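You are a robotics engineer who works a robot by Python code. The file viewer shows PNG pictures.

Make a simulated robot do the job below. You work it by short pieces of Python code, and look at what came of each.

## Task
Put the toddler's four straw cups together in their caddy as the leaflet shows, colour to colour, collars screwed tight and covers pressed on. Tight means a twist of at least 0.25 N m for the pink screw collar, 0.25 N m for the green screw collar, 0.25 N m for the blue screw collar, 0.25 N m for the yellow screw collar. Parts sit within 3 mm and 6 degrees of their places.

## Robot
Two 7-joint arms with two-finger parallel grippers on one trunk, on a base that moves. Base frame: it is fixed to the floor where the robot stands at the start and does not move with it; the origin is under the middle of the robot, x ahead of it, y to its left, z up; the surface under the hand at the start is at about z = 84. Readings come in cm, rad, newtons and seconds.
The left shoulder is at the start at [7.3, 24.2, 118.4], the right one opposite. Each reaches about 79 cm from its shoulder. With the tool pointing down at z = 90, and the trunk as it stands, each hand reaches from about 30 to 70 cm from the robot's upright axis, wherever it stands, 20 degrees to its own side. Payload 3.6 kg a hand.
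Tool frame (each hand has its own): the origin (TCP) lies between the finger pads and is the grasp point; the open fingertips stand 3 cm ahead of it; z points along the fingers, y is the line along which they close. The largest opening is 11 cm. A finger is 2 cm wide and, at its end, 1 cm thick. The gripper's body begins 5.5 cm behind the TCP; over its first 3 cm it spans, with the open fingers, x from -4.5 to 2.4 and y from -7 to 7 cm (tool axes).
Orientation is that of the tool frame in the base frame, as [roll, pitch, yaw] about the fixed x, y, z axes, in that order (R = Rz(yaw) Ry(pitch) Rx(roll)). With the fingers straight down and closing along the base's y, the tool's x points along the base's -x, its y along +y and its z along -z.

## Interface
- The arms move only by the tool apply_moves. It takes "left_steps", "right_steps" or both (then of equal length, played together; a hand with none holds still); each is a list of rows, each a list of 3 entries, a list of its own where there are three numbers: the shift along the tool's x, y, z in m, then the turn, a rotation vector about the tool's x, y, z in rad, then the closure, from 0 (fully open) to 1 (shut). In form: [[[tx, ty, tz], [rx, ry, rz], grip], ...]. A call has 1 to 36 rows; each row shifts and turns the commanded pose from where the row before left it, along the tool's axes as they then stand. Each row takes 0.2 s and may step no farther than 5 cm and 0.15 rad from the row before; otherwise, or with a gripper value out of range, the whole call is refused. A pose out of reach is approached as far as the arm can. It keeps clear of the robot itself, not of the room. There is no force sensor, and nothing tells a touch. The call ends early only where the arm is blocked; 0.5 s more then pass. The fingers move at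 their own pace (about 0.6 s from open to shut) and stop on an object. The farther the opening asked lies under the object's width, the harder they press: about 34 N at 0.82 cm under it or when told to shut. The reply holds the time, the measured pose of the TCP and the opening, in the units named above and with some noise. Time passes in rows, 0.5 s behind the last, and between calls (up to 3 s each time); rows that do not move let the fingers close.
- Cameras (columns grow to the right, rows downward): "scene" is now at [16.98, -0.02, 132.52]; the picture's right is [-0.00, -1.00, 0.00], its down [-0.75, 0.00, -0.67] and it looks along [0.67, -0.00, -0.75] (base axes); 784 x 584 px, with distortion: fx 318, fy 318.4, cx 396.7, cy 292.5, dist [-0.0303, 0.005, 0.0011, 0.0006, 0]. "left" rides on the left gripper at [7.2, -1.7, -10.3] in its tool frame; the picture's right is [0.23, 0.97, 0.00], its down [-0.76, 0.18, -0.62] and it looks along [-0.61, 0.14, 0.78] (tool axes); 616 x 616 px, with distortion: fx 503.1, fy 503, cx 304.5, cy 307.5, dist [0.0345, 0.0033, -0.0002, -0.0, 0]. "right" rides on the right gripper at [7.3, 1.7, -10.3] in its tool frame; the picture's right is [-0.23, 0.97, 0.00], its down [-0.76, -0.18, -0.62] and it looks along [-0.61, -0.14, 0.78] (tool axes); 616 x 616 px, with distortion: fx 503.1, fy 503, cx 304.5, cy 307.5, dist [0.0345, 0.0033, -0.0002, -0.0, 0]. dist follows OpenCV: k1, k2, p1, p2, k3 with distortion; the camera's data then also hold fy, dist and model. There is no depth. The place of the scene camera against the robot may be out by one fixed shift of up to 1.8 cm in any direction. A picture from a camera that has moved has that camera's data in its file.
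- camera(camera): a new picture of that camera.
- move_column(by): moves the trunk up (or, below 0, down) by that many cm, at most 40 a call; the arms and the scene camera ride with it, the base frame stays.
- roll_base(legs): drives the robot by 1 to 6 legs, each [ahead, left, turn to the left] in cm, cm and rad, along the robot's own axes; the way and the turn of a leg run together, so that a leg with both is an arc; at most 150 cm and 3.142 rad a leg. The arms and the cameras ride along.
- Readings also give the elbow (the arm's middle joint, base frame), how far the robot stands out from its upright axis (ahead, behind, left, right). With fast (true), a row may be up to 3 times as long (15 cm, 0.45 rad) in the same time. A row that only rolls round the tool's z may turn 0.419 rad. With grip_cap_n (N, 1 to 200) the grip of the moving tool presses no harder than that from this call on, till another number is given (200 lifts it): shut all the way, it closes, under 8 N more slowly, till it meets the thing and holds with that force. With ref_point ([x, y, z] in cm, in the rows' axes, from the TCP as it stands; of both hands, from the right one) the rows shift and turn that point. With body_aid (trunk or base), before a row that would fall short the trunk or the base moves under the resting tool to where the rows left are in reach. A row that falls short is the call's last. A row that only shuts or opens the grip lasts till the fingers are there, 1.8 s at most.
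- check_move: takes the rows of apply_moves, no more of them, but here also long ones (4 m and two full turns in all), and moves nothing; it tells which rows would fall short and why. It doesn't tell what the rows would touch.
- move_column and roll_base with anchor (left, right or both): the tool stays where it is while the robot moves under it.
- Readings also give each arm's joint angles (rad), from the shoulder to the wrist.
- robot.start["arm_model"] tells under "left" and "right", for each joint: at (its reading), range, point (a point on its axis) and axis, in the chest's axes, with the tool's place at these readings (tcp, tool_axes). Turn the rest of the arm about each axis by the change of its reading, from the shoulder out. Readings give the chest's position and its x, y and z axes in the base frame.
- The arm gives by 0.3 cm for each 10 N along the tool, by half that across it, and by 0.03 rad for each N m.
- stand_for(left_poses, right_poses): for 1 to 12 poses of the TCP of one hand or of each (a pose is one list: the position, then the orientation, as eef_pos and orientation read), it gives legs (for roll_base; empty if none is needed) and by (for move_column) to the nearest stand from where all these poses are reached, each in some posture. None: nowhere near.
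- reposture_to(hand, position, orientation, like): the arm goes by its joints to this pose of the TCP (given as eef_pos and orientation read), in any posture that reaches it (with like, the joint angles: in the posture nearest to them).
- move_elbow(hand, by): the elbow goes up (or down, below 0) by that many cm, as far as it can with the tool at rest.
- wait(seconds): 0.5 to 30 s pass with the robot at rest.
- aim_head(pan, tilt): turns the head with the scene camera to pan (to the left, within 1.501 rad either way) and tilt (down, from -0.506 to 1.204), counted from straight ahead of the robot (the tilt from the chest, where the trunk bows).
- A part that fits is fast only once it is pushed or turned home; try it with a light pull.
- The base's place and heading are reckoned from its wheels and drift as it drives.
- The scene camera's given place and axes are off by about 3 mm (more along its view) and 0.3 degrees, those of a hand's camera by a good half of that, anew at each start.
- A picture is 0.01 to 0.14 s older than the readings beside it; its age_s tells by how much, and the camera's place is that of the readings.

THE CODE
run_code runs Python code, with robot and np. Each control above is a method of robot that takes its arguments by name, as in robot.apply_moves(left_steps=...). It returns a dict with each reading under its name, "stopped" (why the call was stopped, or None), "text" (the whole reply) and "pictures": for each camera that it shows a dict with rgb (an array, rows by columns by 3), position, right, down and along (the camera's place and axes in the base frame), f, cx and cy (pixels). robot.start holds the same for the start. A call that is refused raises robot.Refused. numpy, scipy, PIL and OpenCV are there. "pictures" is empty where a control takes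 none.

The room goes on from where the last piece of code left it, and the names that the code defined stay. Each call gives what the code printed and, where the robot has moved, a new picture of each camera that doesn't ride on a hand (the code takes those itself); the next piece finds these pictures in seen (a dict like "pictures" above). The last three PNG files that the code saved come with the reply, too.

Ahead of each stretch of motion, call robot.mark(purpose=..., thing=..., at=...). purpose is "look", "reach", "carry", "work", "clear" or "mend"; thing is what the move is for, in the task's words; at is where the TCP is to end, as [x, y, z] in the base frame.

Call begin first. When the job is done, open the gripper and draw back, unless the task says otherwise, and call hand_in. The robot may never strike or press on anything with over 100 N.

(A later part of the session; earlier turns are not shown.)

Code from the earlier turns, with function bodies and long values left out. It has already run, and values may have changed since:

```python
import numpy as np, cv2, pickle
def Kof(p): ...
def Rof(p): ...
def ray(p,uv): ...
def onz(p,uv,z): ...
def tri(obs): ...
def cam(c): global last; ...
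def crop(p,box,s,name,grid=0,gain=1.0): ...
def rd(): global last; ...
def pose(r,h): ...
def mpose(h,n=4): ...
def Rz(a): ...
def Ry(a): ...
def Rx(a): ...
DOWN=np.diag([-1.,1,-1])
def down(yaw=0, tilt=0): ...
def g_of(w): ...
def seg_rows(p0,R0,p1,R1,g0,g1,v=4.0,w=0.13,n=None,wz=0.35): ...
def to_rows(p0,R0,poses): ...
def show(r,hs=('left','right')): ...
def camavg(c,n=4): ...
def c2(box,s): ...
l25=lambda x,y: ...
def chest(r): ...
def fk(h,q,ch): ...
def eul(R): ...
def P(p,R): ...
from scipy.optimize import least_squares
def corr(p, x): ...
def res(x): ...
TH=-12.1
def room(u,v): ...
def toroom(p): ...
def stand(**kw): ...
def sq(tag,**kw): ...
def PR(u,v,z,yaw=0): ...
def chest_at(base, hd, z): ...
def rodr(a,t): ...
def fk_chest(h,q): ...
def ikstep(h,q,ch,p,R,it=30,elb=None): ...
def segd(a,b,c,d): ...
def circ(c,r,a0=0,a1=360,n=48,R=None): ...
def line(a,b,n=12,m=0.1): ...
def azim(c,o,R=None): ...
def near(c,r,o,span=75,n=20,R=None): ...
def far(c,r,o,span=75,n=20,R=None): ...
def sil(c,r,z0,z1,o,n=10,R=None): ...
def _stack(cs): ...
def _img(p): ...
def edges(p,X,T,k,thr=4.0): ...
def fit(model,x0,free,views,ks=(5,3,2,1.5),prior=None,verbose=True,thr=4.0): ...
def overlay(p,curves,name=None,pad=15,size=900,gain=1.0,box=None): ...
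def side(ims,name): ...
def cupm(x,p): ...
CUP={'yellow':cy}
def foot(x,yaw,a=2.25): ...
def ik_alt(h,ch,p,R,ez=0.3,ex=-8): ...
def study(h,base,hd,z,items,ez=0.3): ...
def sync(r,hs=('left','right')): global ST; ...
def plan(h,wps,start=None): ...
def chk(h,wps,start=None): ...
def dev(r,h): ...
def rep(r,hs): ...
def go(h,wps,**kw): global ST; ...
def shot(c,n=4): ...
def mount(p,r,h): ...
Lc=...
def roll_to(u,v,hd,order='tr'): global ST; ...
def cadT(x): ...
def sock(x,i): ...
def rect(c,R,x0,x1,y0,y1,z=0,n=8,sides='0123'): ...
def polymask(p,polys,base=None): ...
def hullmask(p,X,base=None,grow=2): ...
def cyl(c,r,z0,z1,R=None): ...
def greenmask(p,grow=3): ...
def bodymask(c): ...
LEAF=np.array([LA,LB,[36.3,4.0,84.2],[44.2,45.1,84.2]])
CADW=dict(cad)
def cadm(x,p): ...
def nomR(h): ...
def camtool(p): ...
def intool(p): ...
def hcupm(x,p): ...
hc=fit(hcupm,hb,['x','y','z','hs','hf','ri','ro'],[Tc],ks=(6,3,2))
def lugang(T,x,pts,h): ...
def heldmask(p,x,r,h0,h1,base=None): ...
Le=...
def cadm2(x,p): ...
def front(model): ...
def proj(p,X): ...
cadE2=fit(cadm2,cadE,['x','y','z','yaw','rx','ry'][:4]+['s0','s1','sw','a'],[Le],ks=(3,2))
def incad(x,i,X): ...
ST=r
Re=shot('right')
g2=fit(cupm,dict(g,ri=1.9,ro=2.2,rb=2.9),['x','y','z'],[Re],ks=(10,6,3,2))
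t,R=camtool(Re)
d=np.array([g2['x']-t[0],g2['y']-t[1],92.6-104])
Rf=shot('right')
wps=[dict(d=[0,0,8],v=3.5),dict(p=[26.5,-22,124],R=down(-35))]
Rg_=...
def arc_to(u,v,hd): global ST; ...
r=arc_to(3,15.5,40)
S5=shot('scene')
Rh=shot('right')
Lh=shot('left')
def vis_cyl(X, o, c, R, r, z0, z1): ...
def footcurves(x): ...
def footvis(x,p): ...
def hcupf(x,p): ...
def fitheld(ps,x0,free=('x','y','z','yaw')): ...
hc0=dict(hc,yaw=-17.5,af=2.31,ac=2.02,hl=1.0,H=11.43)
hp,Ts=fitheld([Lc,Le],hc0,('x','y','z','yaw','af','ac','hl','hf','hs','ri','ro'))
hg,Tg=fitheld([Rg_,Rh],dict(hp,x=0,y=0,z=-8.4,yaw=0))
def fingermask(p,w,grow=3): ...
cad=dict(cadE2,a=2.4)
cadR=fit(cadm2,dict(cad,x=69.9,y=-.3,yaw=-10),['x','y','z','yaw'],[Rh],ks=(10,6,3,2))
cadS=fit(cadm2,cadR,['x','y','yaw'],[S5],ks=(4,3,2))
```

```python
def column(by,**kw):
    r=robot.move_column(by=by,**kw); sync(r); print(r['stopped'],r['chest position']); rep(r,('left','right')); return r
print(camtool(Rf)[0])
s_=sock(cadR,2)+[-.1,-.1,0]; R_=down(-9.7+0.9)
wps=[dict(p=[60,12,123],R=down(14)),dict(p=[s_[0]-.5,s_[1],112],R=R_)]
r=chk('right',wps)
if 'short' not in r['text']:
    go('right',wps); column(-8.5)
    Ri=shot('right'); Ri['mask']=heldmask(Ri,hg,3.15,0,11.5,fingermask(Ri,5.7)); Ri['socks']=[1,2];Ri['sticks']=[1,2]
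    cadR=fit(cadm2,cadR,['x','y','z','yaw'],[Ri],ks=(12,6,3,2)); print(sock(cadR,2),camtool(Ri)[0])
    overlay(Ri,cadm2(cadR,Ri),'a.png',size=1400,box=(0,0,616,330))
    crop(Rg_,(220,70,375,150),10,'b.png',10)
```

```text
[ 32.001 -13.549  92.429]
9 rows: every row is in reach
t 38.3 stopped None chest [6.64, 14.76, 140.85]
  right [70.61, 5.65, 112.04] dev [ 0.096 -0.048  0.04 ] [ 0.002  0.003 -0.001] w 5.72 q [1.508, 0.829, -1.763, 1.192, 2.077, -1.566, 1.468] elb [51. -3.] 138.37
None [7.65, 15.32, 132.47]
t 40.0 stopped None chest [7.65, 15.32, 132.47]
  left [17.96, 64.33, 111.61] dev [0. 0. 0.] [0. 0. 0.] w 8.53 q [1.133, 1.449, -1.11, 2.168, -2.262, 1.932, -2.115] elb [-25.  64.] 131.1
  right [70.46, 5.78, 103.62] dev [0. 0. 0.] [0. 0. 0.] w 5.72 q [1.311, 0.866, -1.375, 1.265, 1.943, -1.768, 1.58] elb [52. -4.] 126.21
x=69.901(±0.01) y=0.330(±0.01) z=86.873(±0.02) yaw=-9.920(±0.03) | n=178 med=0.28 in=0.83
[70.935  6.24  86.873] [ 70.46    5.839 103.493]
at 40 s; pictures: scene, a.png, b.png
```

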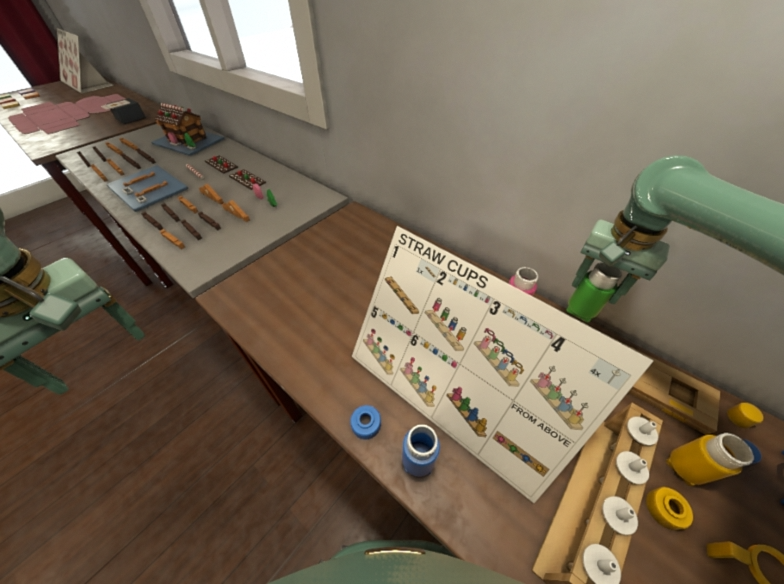

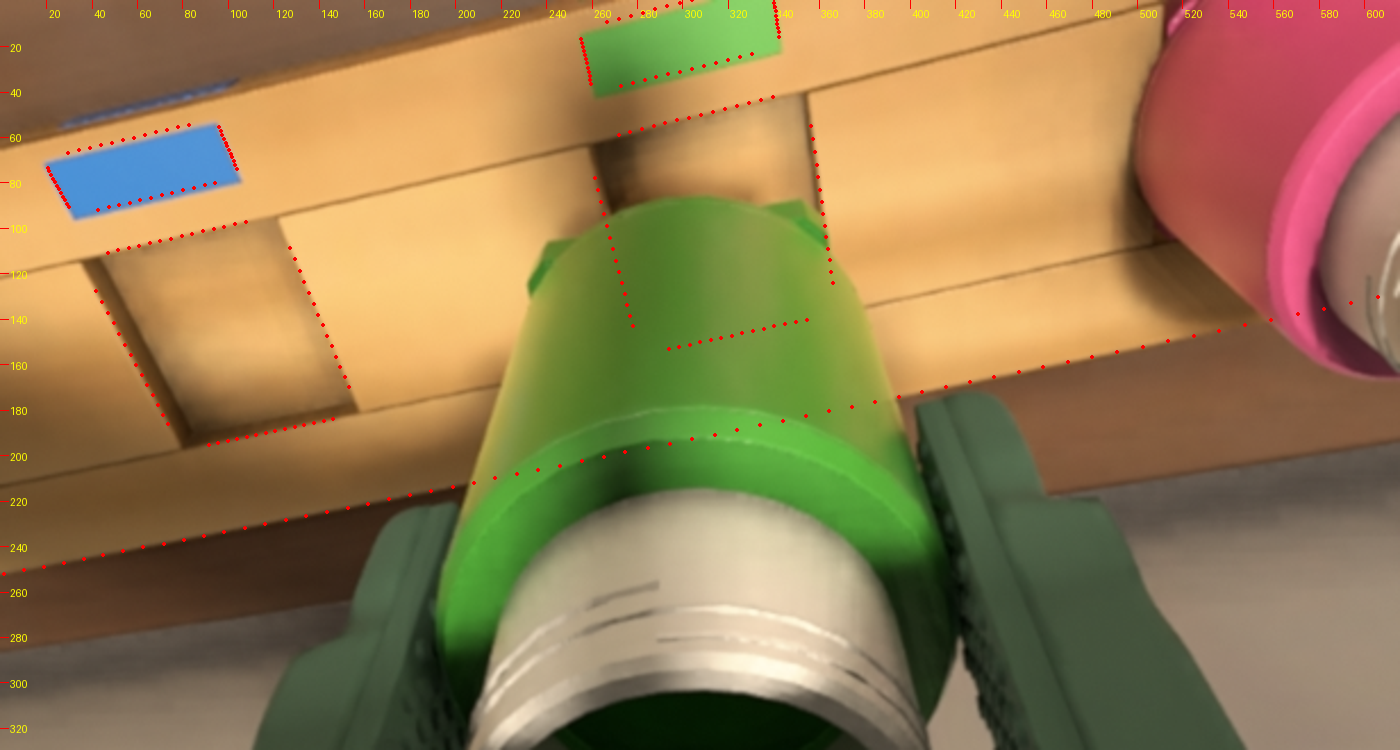

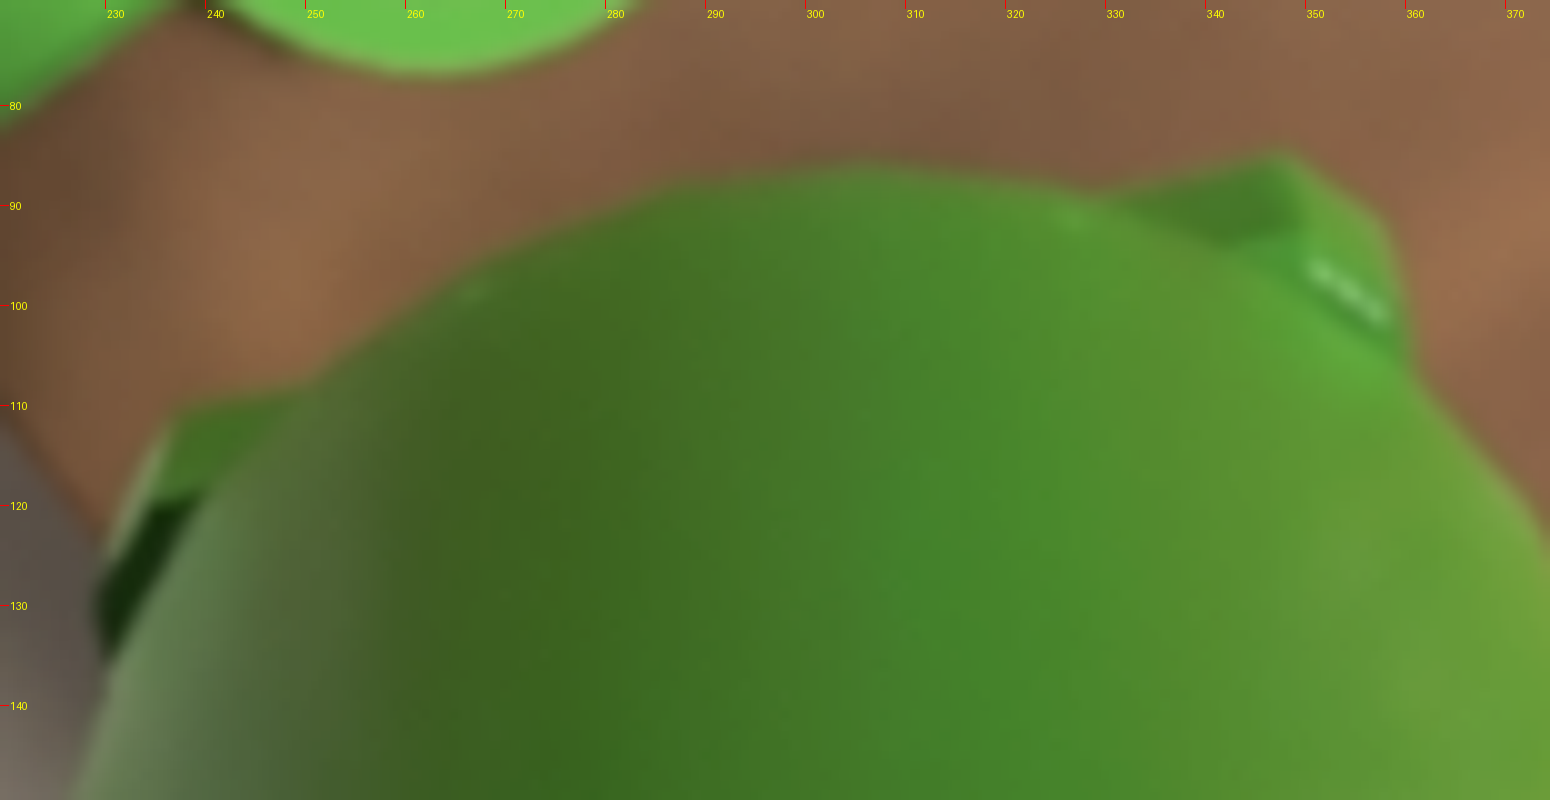

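```python
crop(Ri,(220,70,375,150),10,'b.png',10)
```

```text
at 40 s; pictures: b.png
```

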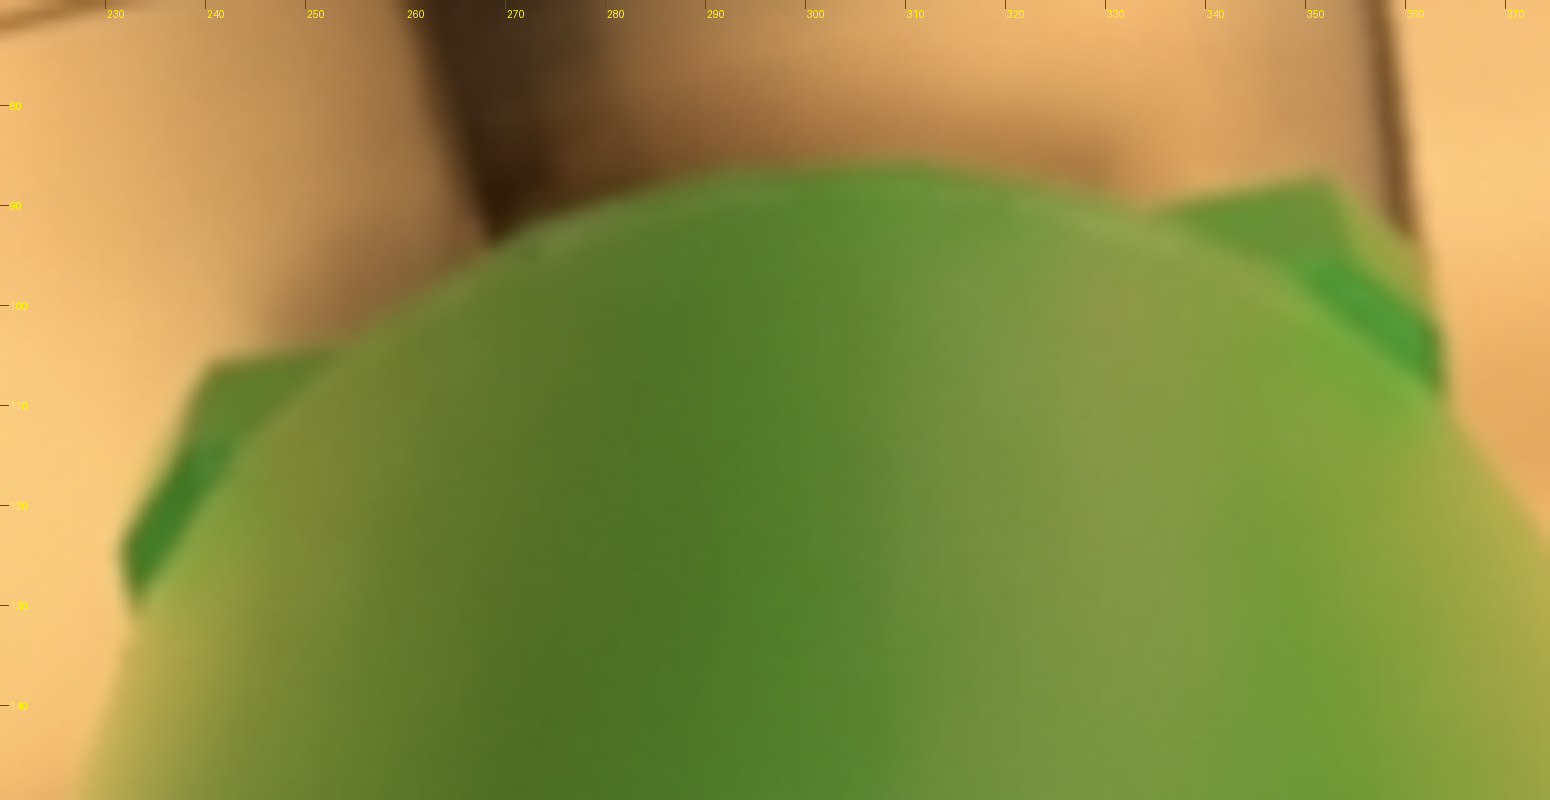

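```python
FP=dict(af=2.31,ac=2.02,hl=1.0)
def footpts(x):
    a,b_,h=x['af'],x['ac'],x['hl']
    D=dict(nl=(-a,-b_,0),sl=(-b_,-a,0),nr=(-a,b_,0),sr=(-b_,a,0),NL=(-a,-b_,h),SL=(-b_,-a,h),NR=(-a,b_,h),SR=(-b_,a,h))
    return {k:np.array([x['x'],x['y'],x['z']])+Rz(x['yaw'])@np.array(v) for k,v in D.items()}
def footfit(p,pts,z0,sz=0.08,free=('x','y','z','yaw')):
    T=intool(p); x0=dict(FP,x=0,y=0,z=z0,yaw=0)
    def f(v):
        x=dict(x0,**dict(zip(free,v))); F=footpts(x)
        return np.r_[np.concatenate([(proj(T,F[k])[0]-uv)/.5 for k,uv in pts.items()]),(x['z']-z0)/sz]
    s=least_squares(f,[x0[k] for k in free]); x=dict(x0,**dict(zip(free,s.x)))
    print({k:round(float(v),3) for k,v in x.items()},np.round(s.fun*.5,1)); return x
pp=dict(nl=(288.5,69.8),sl=(276.3,72.5),nr=(381.3,131.5),NL=(288.3,78.3),SL=(274.5,81),NR=(384.2,141.5),SR=(385.4,154))
footfit(Le,pp,-8.49,.02,('x','y','z','yaw','af','ac','hl'));footfit(Le,pp,-8.49,1)
pg=dict(nl=(240.2,105.5),nr=(352,86.7),sr=(361.5,94.5),NL=(238.5,114),SL=(231,124.5),NR=(353.5,95),SR=(363,103))
footfit(Ri,pg,-8.25,1); fg=footfit(Ri,pg,-8.25)
def heldworld(p,x):
    t,R=camtool(p); F=R@DOWN.T; return t+F@np.array([x['x'],x['y'],x['z']]), np.degrees(np.arctan2(F[1,0],F[0,0]))+x.get('yaw',0), F
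def align(h,p,x,target,tyaw=None,dz=0.0,level=True):
    # commanded pose that brings the held point x onto target (+dz), by the error seen in picture p
    c,yaw,F=heldworld(p,x); t,_=camtool(p); P0,R0=p['cmd']
    dyaw=0 if tyaw is None else (tyaw-yaw+45)%90-45
    Q=Rz(dyaw); tn=np.array(target)+[0,0,dz]-Q@(c-t)
    print('error',np.array(target)-c,'dyaw',round(dyaw,2))
    return dict(p=P0+(tn-t),R=Q@R0)
wp=align('right',Ri,fg,sock(cadR,2),cadR['yaw'],0.8)
go('right',[dict(wp,v=2.8)])
Rj=shot('right'); Rj['mask']=heldmask(Rj,hg,3.15,0,11.5,fingermask(Rj,5.7)); Rj['socks']=[1,2];Rj['sticks']=[1,2]
cadR=fit(cadm2,cadR,['x','y','z','yaw'],[Rj],ks=(12,6,3,2)); print(sock(cadR,2),camtool(Rj)[0])
overlay(Rj,cadm2(cadR,Rj),'a.png',size=1400,box=(0,0,616,330)); crop(Rj,(220,60,375,150),10,'b.png',10)
```

```text
{'af': 2.317, 'ac': 1.996, 'hl': 1.036, 'x': 0.007, 'y': -0.167, 'z': -8.49, 'yaw': -18.861} [ 0.3 -0.1 -0.2  0.3 -0.4 -0.  -0.3 -0.4  0.2  0.2 -0.   0.2  0.4 -0.1 -0. ]
{'af': 2.31, 'ac': 2.02, 'hl': 1.0, 'x': 0.031, 'y': -0.16, 'z': -8.532, 'yaw': -18.808} [-0.4  0.1  0.4  0.3 -0.2  0.7 -1.  -0.5  0.8 -0.2  0.1  0.6  0.3 -1.  -0. ]
{'af': 2.31, 'ac': 2.02, 'hl': 1.0, 'x': 0.105, 'y': 0.006, 'z': -8.459, 'yaw': -4.202} [ 0.3  0.  -0.1  0.3 -0.7 -0.3 -0.9  0.4  0.5 -0.4  0.5  0.3  0.3 -0.3 -0.1]
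{'af': 2.31, 'ac': 2.02, 'hl': 1.0, 'x': 0.086, 'y': 0.011, 'z': -8.39, 'yaw': -4.202} [ 0.1  0.   0.1  0.3 -0.5 -0.3 -1.2  0.4  0.2 -0.3  0.7  0.2  0.5 -0.3 -0.9]
error [ 0.398  0.379 -8.23 ] dyaw 3.25
t 41.1 stopped None chest [7.69, 15.34, 132.46]
  right [70.92, 6.16, 96.0] dev [ 0.061  0.005 -0.19 ] [-0.003  0.003 -0.004] w 5.72 q [1.18, 0.768, -1.363, 1.094, 1.813, -1.595, 1.382] elb [51. -1.] 122.86
x=70.036(±0.01) y=0.167(±0.01) z=86.999(±0.02) yaw=-10.401(±0.05) | n=98 med=0.34 in=0.89
[71.12   6.068 86.999] [70.941  6.136 95.976]
at 41 s; pictures: scene, a.png, b.png
```

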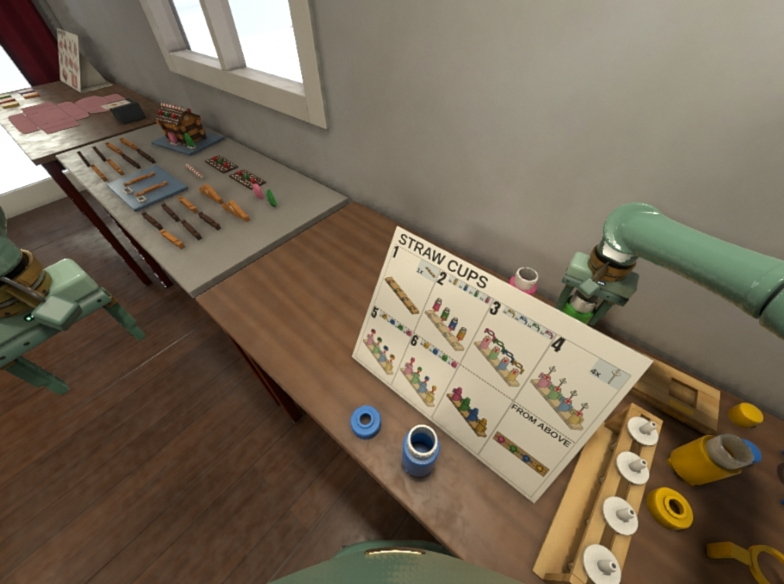

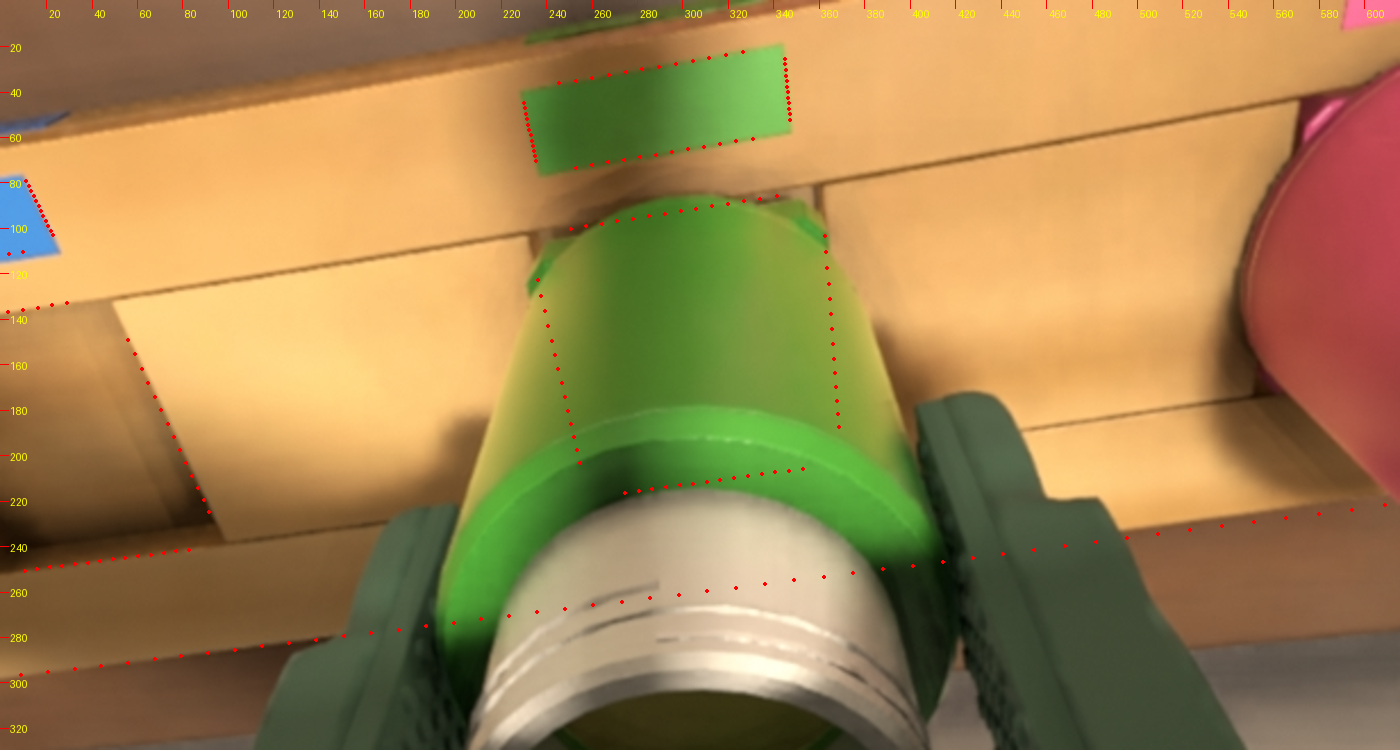

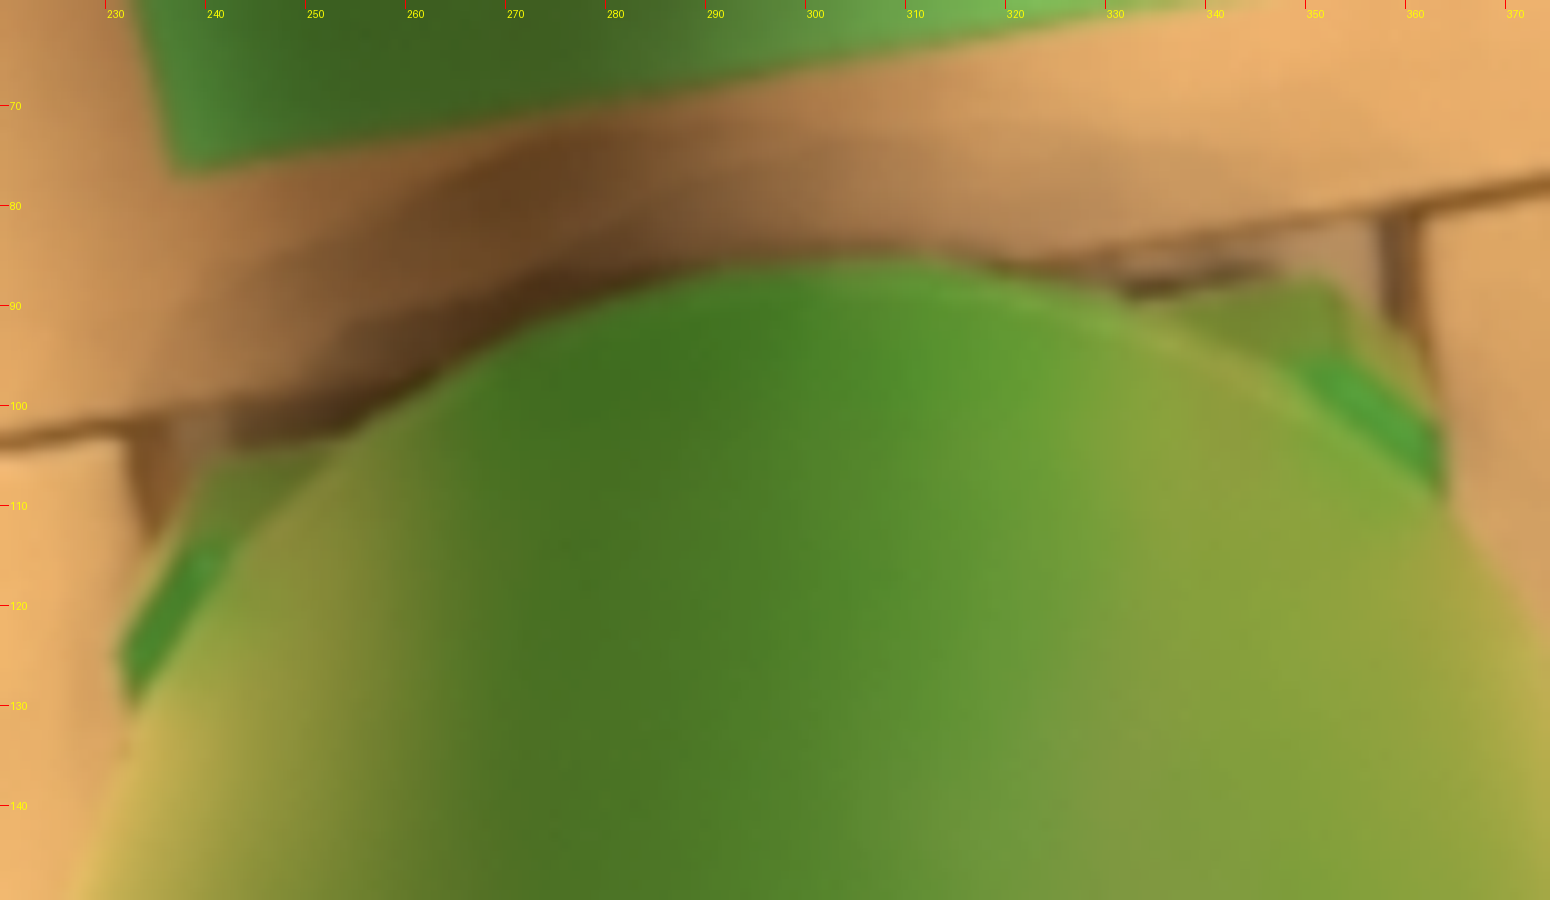

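```python
FP.update(ac=2.0,af=2.315,hl=1.03)
fg=footfit(Rj,pg,-8.4)
print(incad(cadR,2,onz(Rj,[(231.3,101.8),(361.3,80)],cadR['z'])))
wp=align('right',Rj,fg,sock(cadR,2),cadR['yaw'],0.25)
go('right',[dict(wp,n=2),dict(d=[0,0,-1.25],n=3)])
def seatcheck(h,x,cadx,i,name='a.png'):
    p=shot(h); p['mask']=heldmask(p,x,3.15,0,11.5,fingermask(p,5.7)); p['sticks']=[j for j in (i-1,i,i+1) if 0<=j<4]; p['socks']=[j for j in (i-1,i+1) if 0<=j<4 and j not in PLACED]
    c=fit(cadm2,cadx,['x','y','z','yaw'],[p],ks=(8,4,2)); w=heldworld(p,x)
    print('foot in socket frame',incad(c,i,w[0]),'yaw',w[1]-c['yaw']); crop(p,(150,20,480,240),4.5,name,20,1.1); return p,c
PLACED=[3]
Rk,cadR=seatcheck('right',fg,cadR,2)
```

```text
{'af': 2.315, 'ac': 2.0, 'hl': 1.03, 'x': 0.082, 'y': 0.012, 'z': -8.412, 'yaw': -4.168} [ 0.6 -0.5 -0.5 -0.1 -0.3 -0.1 -0.7  0.1  0.2  0.3  0.1  0.1  0.7  0.2 -0.1]
[[-2.443 -2.398  0.   ]
 [-2.483  2.416  0.   ]]
error [ 0.127 -0.063 -0.565] dyaw -0.45
t 42.5 stopped None chest [7.7, 15.35, 132.46]
  right [70.98, 6.2, 94.4] dev [-0.006  0.108 -0.225] [-0.003  0.003  0.004] w 5.72 q [1.155, 0.745, -1.36, 1.045, 1.791, -1.56, 1.346] elb [51. -1.] 121.59
x=69.975(±0.01) y=0.134(±0.01) z=87.048(±0.01) yaw=-10.326(±0.04) | n=75 med=0.23 in=0.95
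foot in socket frame [-0.04  -0.032 -0.95 ] yaw 0.36751733321952607
at 42 s; pictures: scene, a.png
```

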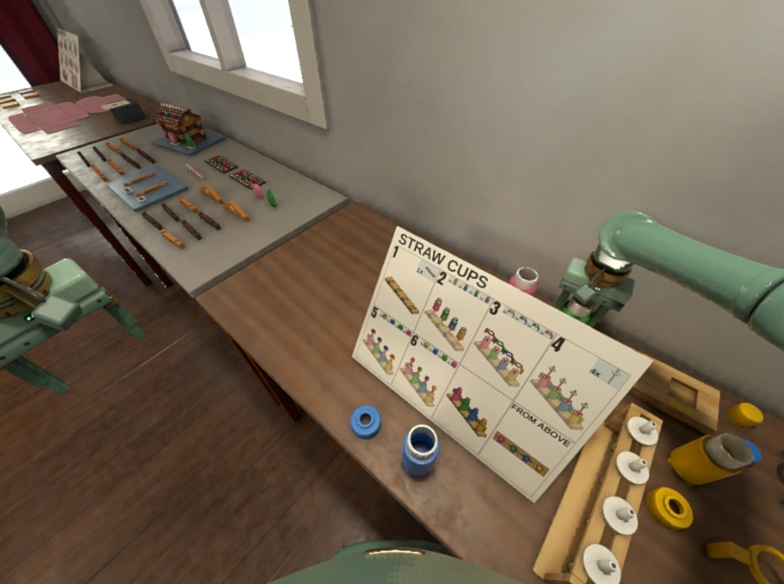

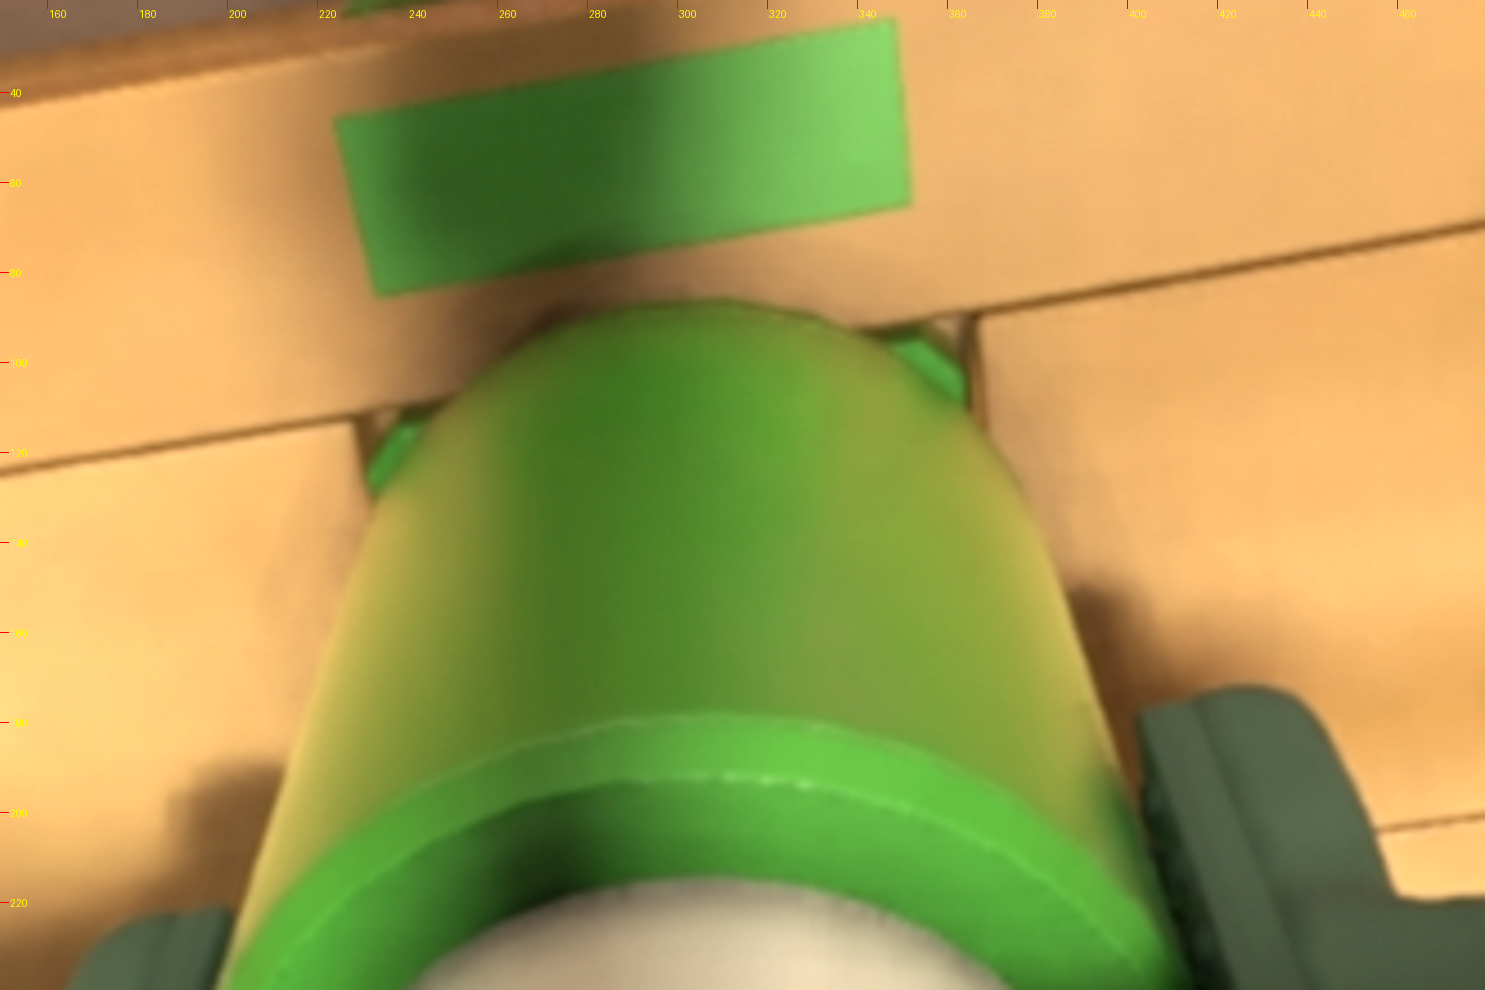

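```python
go('right',[dict(d=[0,0,-0.35],n=1)])
Rk2,cadR=seatcheck('right',fg,cadR,2); print(camtool(Rk)[0],camtool(Rk2)[0])
```

```text
t 43.3 stopped None chest [7.66, 15.35, 132.46]
  right [71.03, 6.25, 94.37] dev [0.044 0.158 0.095] [-0.002  0.    -0.003] w 5.72 q [1.154, 0.744, -1.358, 1.042, 1.787, -1.555, 1.349] elb [51. -1.] 121.59
x=70.021(±0.01) y=0.167(±0.00) z=86.954(±0.01) yaw=-10.561(±0.04) | n=76 med=0.20 in=0.93
foot in socket frame [ 0.026  0.041 -0.954] yaw 0.20423001025925913
[70.953  6.03  94.511] [71.076  6.083 94.412]
at 43 s; pictures: scene, a.png
```

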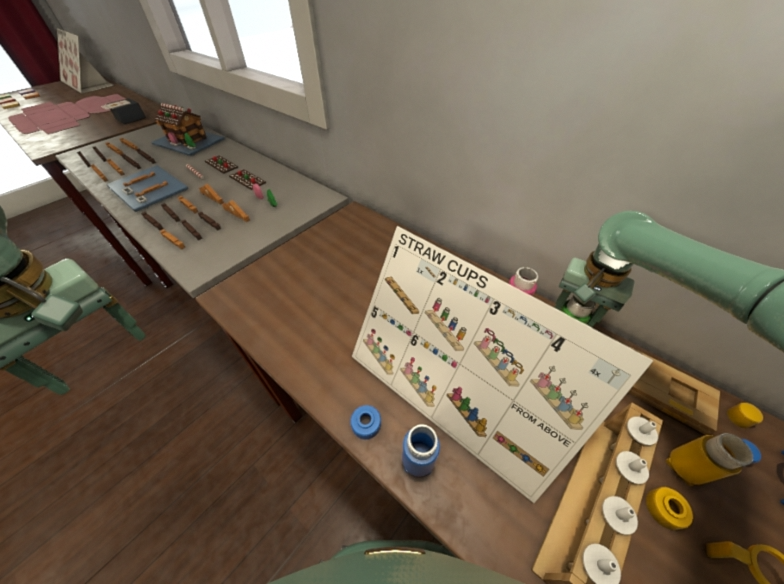

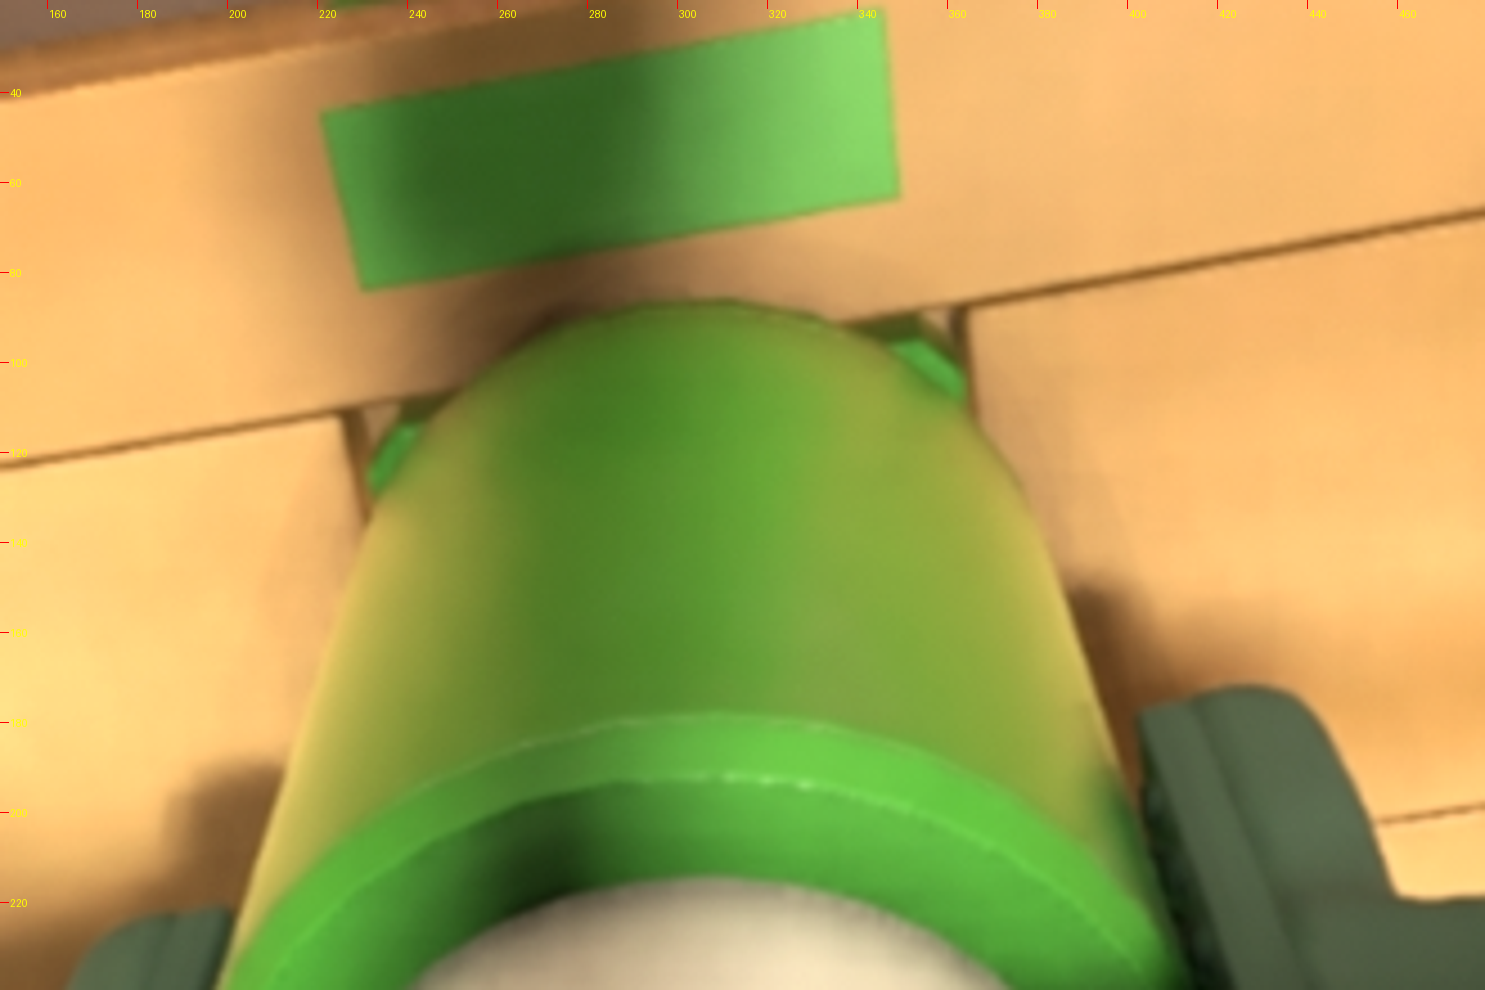

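```python
PLACED=[3,2]
def w2c(cadx,X):
    # a point known in the start frame, in the present (drifted) frame, by way of the caddy
    d=np.array(X,float)-[CADW['x'],CADW['y'],0]; return np.array([cadx['x'],cadx['y'],0])+Rz(cadx['yaw']-CADW['yaw'])@d
def c2w(cadx,X):
    d=np.array(X,float)-[cadx['x'],cadx['y'],0]; return np.array([CADW['x'],CADW['y'],0])+Rz(CADW['yaw']-cadx['yaw'])@d
S6=shot('scene'); yv=fit(cupm,dict(CUP['yellow'],y=CUP['yellow']['y']+.1),['x','y','z'],[S6],ks=(5,3,2),prior={'z':0.1})
robot.mark(purpose='clear',thing='green cup',at=[71,6,103.5])
go('right',[dict(d=[0,0,0.3],g=g_of(8.2),g0=g_of(8.2),n=2),dict(d=[0,0,8.5])])
Rl=shot('right')
robot.mark(purpose='reach',thing='yellow cup',at=[yv['x'],yv['y'],92.6])
wps=[dict(p=[65,-10,104.5],R=down(-22)),dict(p=[yv['x'],yv['y'],103.5],R=down(-36.6))]
r=chk('right',wps+[dict(d=[0,0,-11])])
if 'short' not in r['text']:
    go('right',wps); Rm=shot('right'); Rm['mask']=fingermask(Rm,8.2)
    y2=fit(cupm,dict(yv,ri=1.87,ro=2.2,rb=2.87),['x','y','z'],[Rm],ks=(10,6,3,2))
    side([crop(Rl,(0,0,616,440),1.4,None,50),overlay(Rm,cupm(y2,Rm),size=860,box=(0,0,616,440))],'a.png')
```

```text
x=52.910(±0.07) y=-18.864(±0.07) z=84.227(±0.10) | n=157 med=0.36 in=0.75
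t 44.6 stopped None chest [7.68, 15.36, 132.46]
  right [70.86, 6.16, 102.87] dev [-0.126  0.068 -0.205] [-0.002 -0.002 -0.004] w 8.24 q [1.285, 0.841, -1.344, 1.225, 1.918, -1.768, 1.515] elb [51. -3.] 125.1
12 rows: every row is in reach
t 47.0 stopped None chest [7.91, 15.27, 132.03]
  right [52.78, -18.81, 103.35] dev [-0.13   0.054 -0.15 ] [-0.    -0.003  0.006] w 8.24 q [1.075, 1.82, -1.468, 2.049, 1.857, -1.328, 1.752] elb [ 38. -27.] 134.93
x=52.997(±0.01) y=-18.720(±0.01) z=84.629(±0.04) | n=81 med=0.88 in=0.58
at 47 s; pictures: scene, a.png
```

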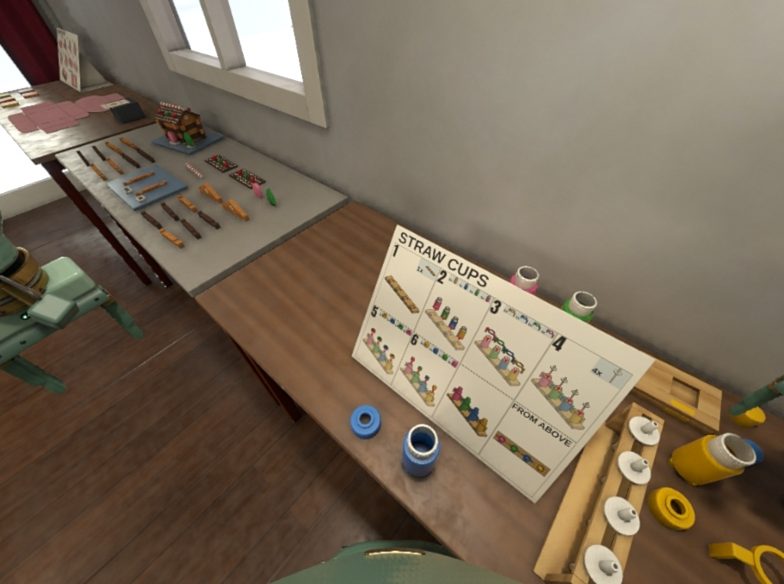

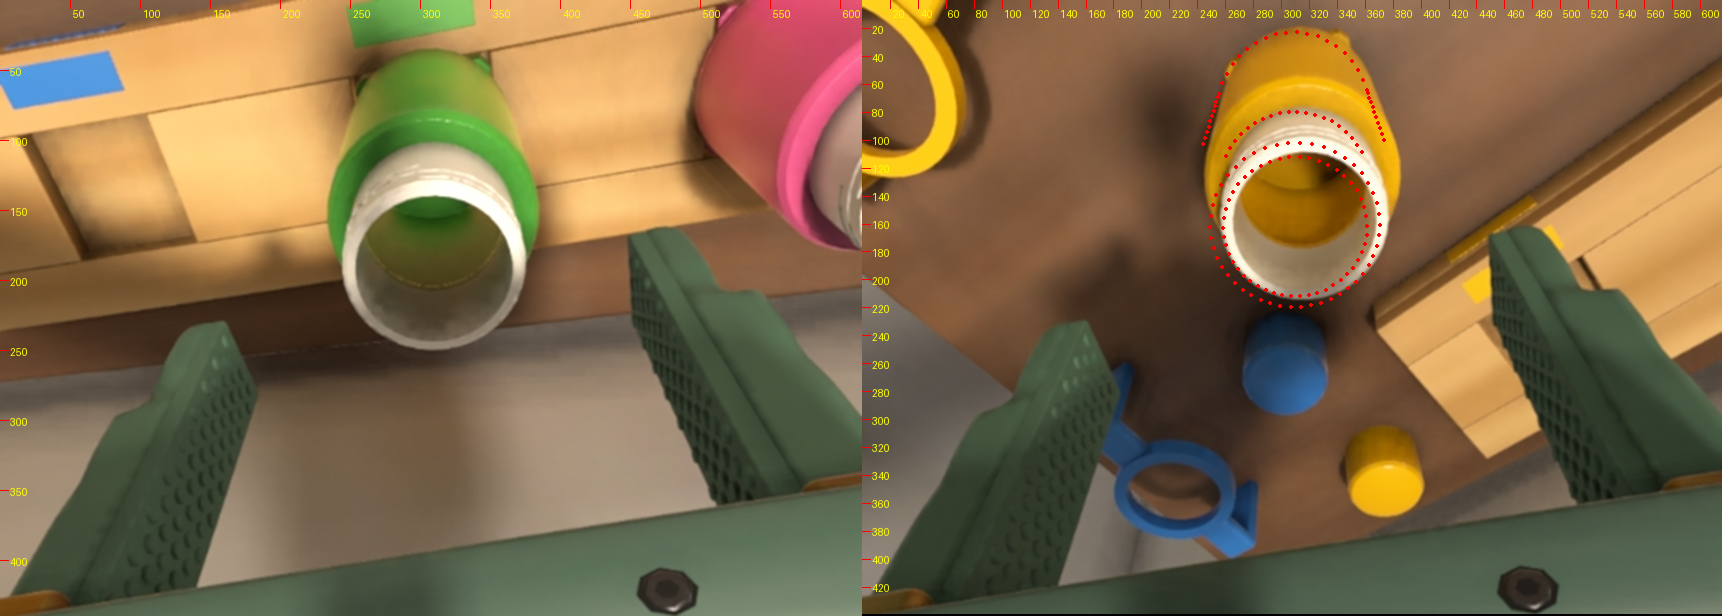

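```python
def score(model,x,views,k=2.0,sig=0.8):
    s=0;n=0
    for p in views:
        X,T=_stack(model(x,p)); E,nn,ok=edges(p,X,T,k); d=((proj(p,X)-E)*nn).sum(1); s+=(ok*np.exp(-(d/sig)**2)).sum(); n+=len(X)
    return s
def mfit(model,x0,free,views,d=0.25,ks=(4,2.5,1.5),prior=None,extra=None):
    best=None
    for dx in (-d,0,d):
        for dy in (-d,0,d):
          for e in (extra or [{}]):
            x=dict(x0,x=x0['x']+dx,y=x0['y']+dy)
            for k_,v_ in e.items(): x[k_]=x[k_]+v_
            try: x=fit(model,x,free,views,ks=ks,prior=prior,verbose=False)
            except Exception: continue
            s=score(model,x,views)
            if best is None or s>best[0]: best=(s,x)
    return fit(model,best[1],free,views,ks=ks[-1:],prior=prior)
y2=mfit(cupm,dict(yv,ri=1.87,ro=2.2,rb=2.87),['x','y','z'],[Rm])
overlay(Rm,cupm(y2,Rm),'a.png'); print(camtool(Rm)[0])
```

```text
x=53.129(±0.01) y=-18.495(±0.01) z=84.485(±0.02) | n=155 med=0.36 in=0.75
[ 52.952 -18.965 103.248]
at 47 s; pictures: a.png
```

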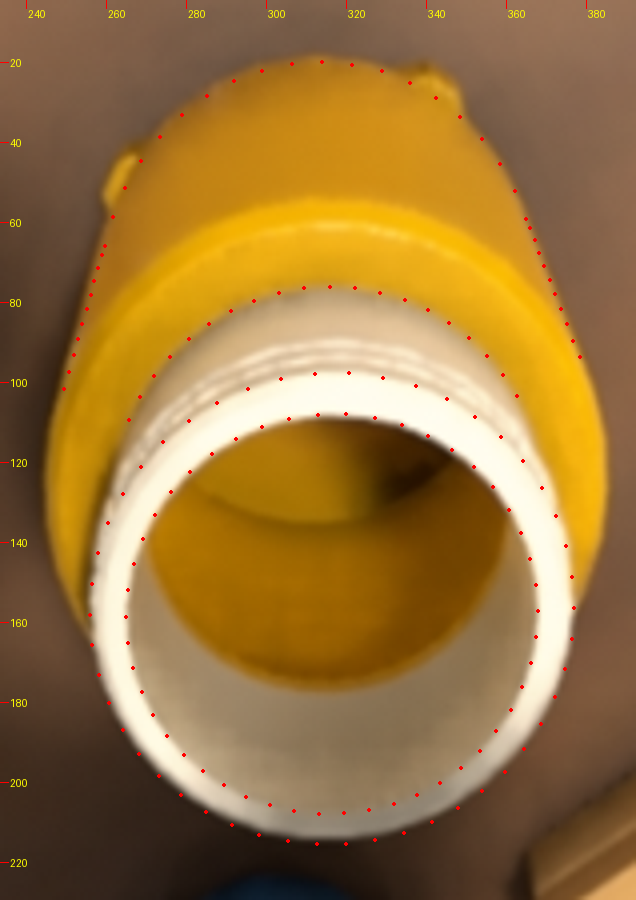

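```python
t,R=camtool(Rm); d=np.array([y2['x']-t[0],y2['y']-t[1],y2['z']+8.35-t[2]]); print(d)
go('right',[dict(d=[d[0],d[1],-4.5],n=2),dict(d=[0,0,d[2]+4.5],v=3.0),dict(g=g_of(5.1),g0=g_of(5.1),n=1)])
Rn=shot('right'); s_=sock(cadR,0); print(s_)
robot.mark(purpose='carry',thing='yellow cup',at=[s_[0],s_[1],94.4])
wps=[dict(d=[0,0,4.5],v=3.0),dict(p=[59,-18.2,99.5],R=down(-25)),dict(p=[s_[0],s_[1],98.0],R=down(-10),v=3)]
r=chk('right',wps)
if 'short' not in r['text'] and 5.4<ST['right_gripper_width']<5.9:
    go('right',wps); Ro=shot('right'); Ro['mask']=heldmask(Ro,fg,3.15,0,11.5,fingermask(Ro,5.7)); Ro['socks']=[0,1];Ro['sticks']=[0,1]
    cadR=mfit(cadm2,cadR,['x','y','z','yaw'],[Ro],ks=(8,4,2)); print(sock(cadR,0),camtool(Ro)[0])
    overlay(Ro,cadm2(cadR,Ro),'a.png',size=1400,box=(0,0,616,330)); crop(Ro,(220,60,375,150),10,'b.png',10)
```

```text
[  0.176   0.471 -10.413]
t 48.9 stopped None chest [7.7, 15.36, 132.15]
  right [53.1, -18.36, 93.04] dev [ 0.014  0.033 -0.047] [-0.006 -0.002  0.   ] w 5.76 q [0.941, 1.62, -1.62, 1.878, 1.609, -1.018, 1.744] elb [ 42. -24.] 131.08
[ 66.722 -17.528  86.954]
7 rows: every row is in reach
t 50.9 stopped None chest [7.6, 15.32, 132.51]
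  right [66.73, -17.57, 97.85] dev [ 0.008 -0.042 -0.15 ] [-0.001 -0.002  0.001] w 5.75 q [1.117, 1.367, -1.463, 1.381, 1.932, -1.381, 1.072] elb [ 47. -18.] 128.03
x=69.850(±0.01) y=0.210(±0.01) z=86.832(±0.01) yaw=-9.660(±0.04) | n=98 med=0.26 in=0.97
[ 66.83  -17.535  86.832] [ 66.574 -17.601  97.816]
at 51 s; pictures: scene, a.png, b.png
```

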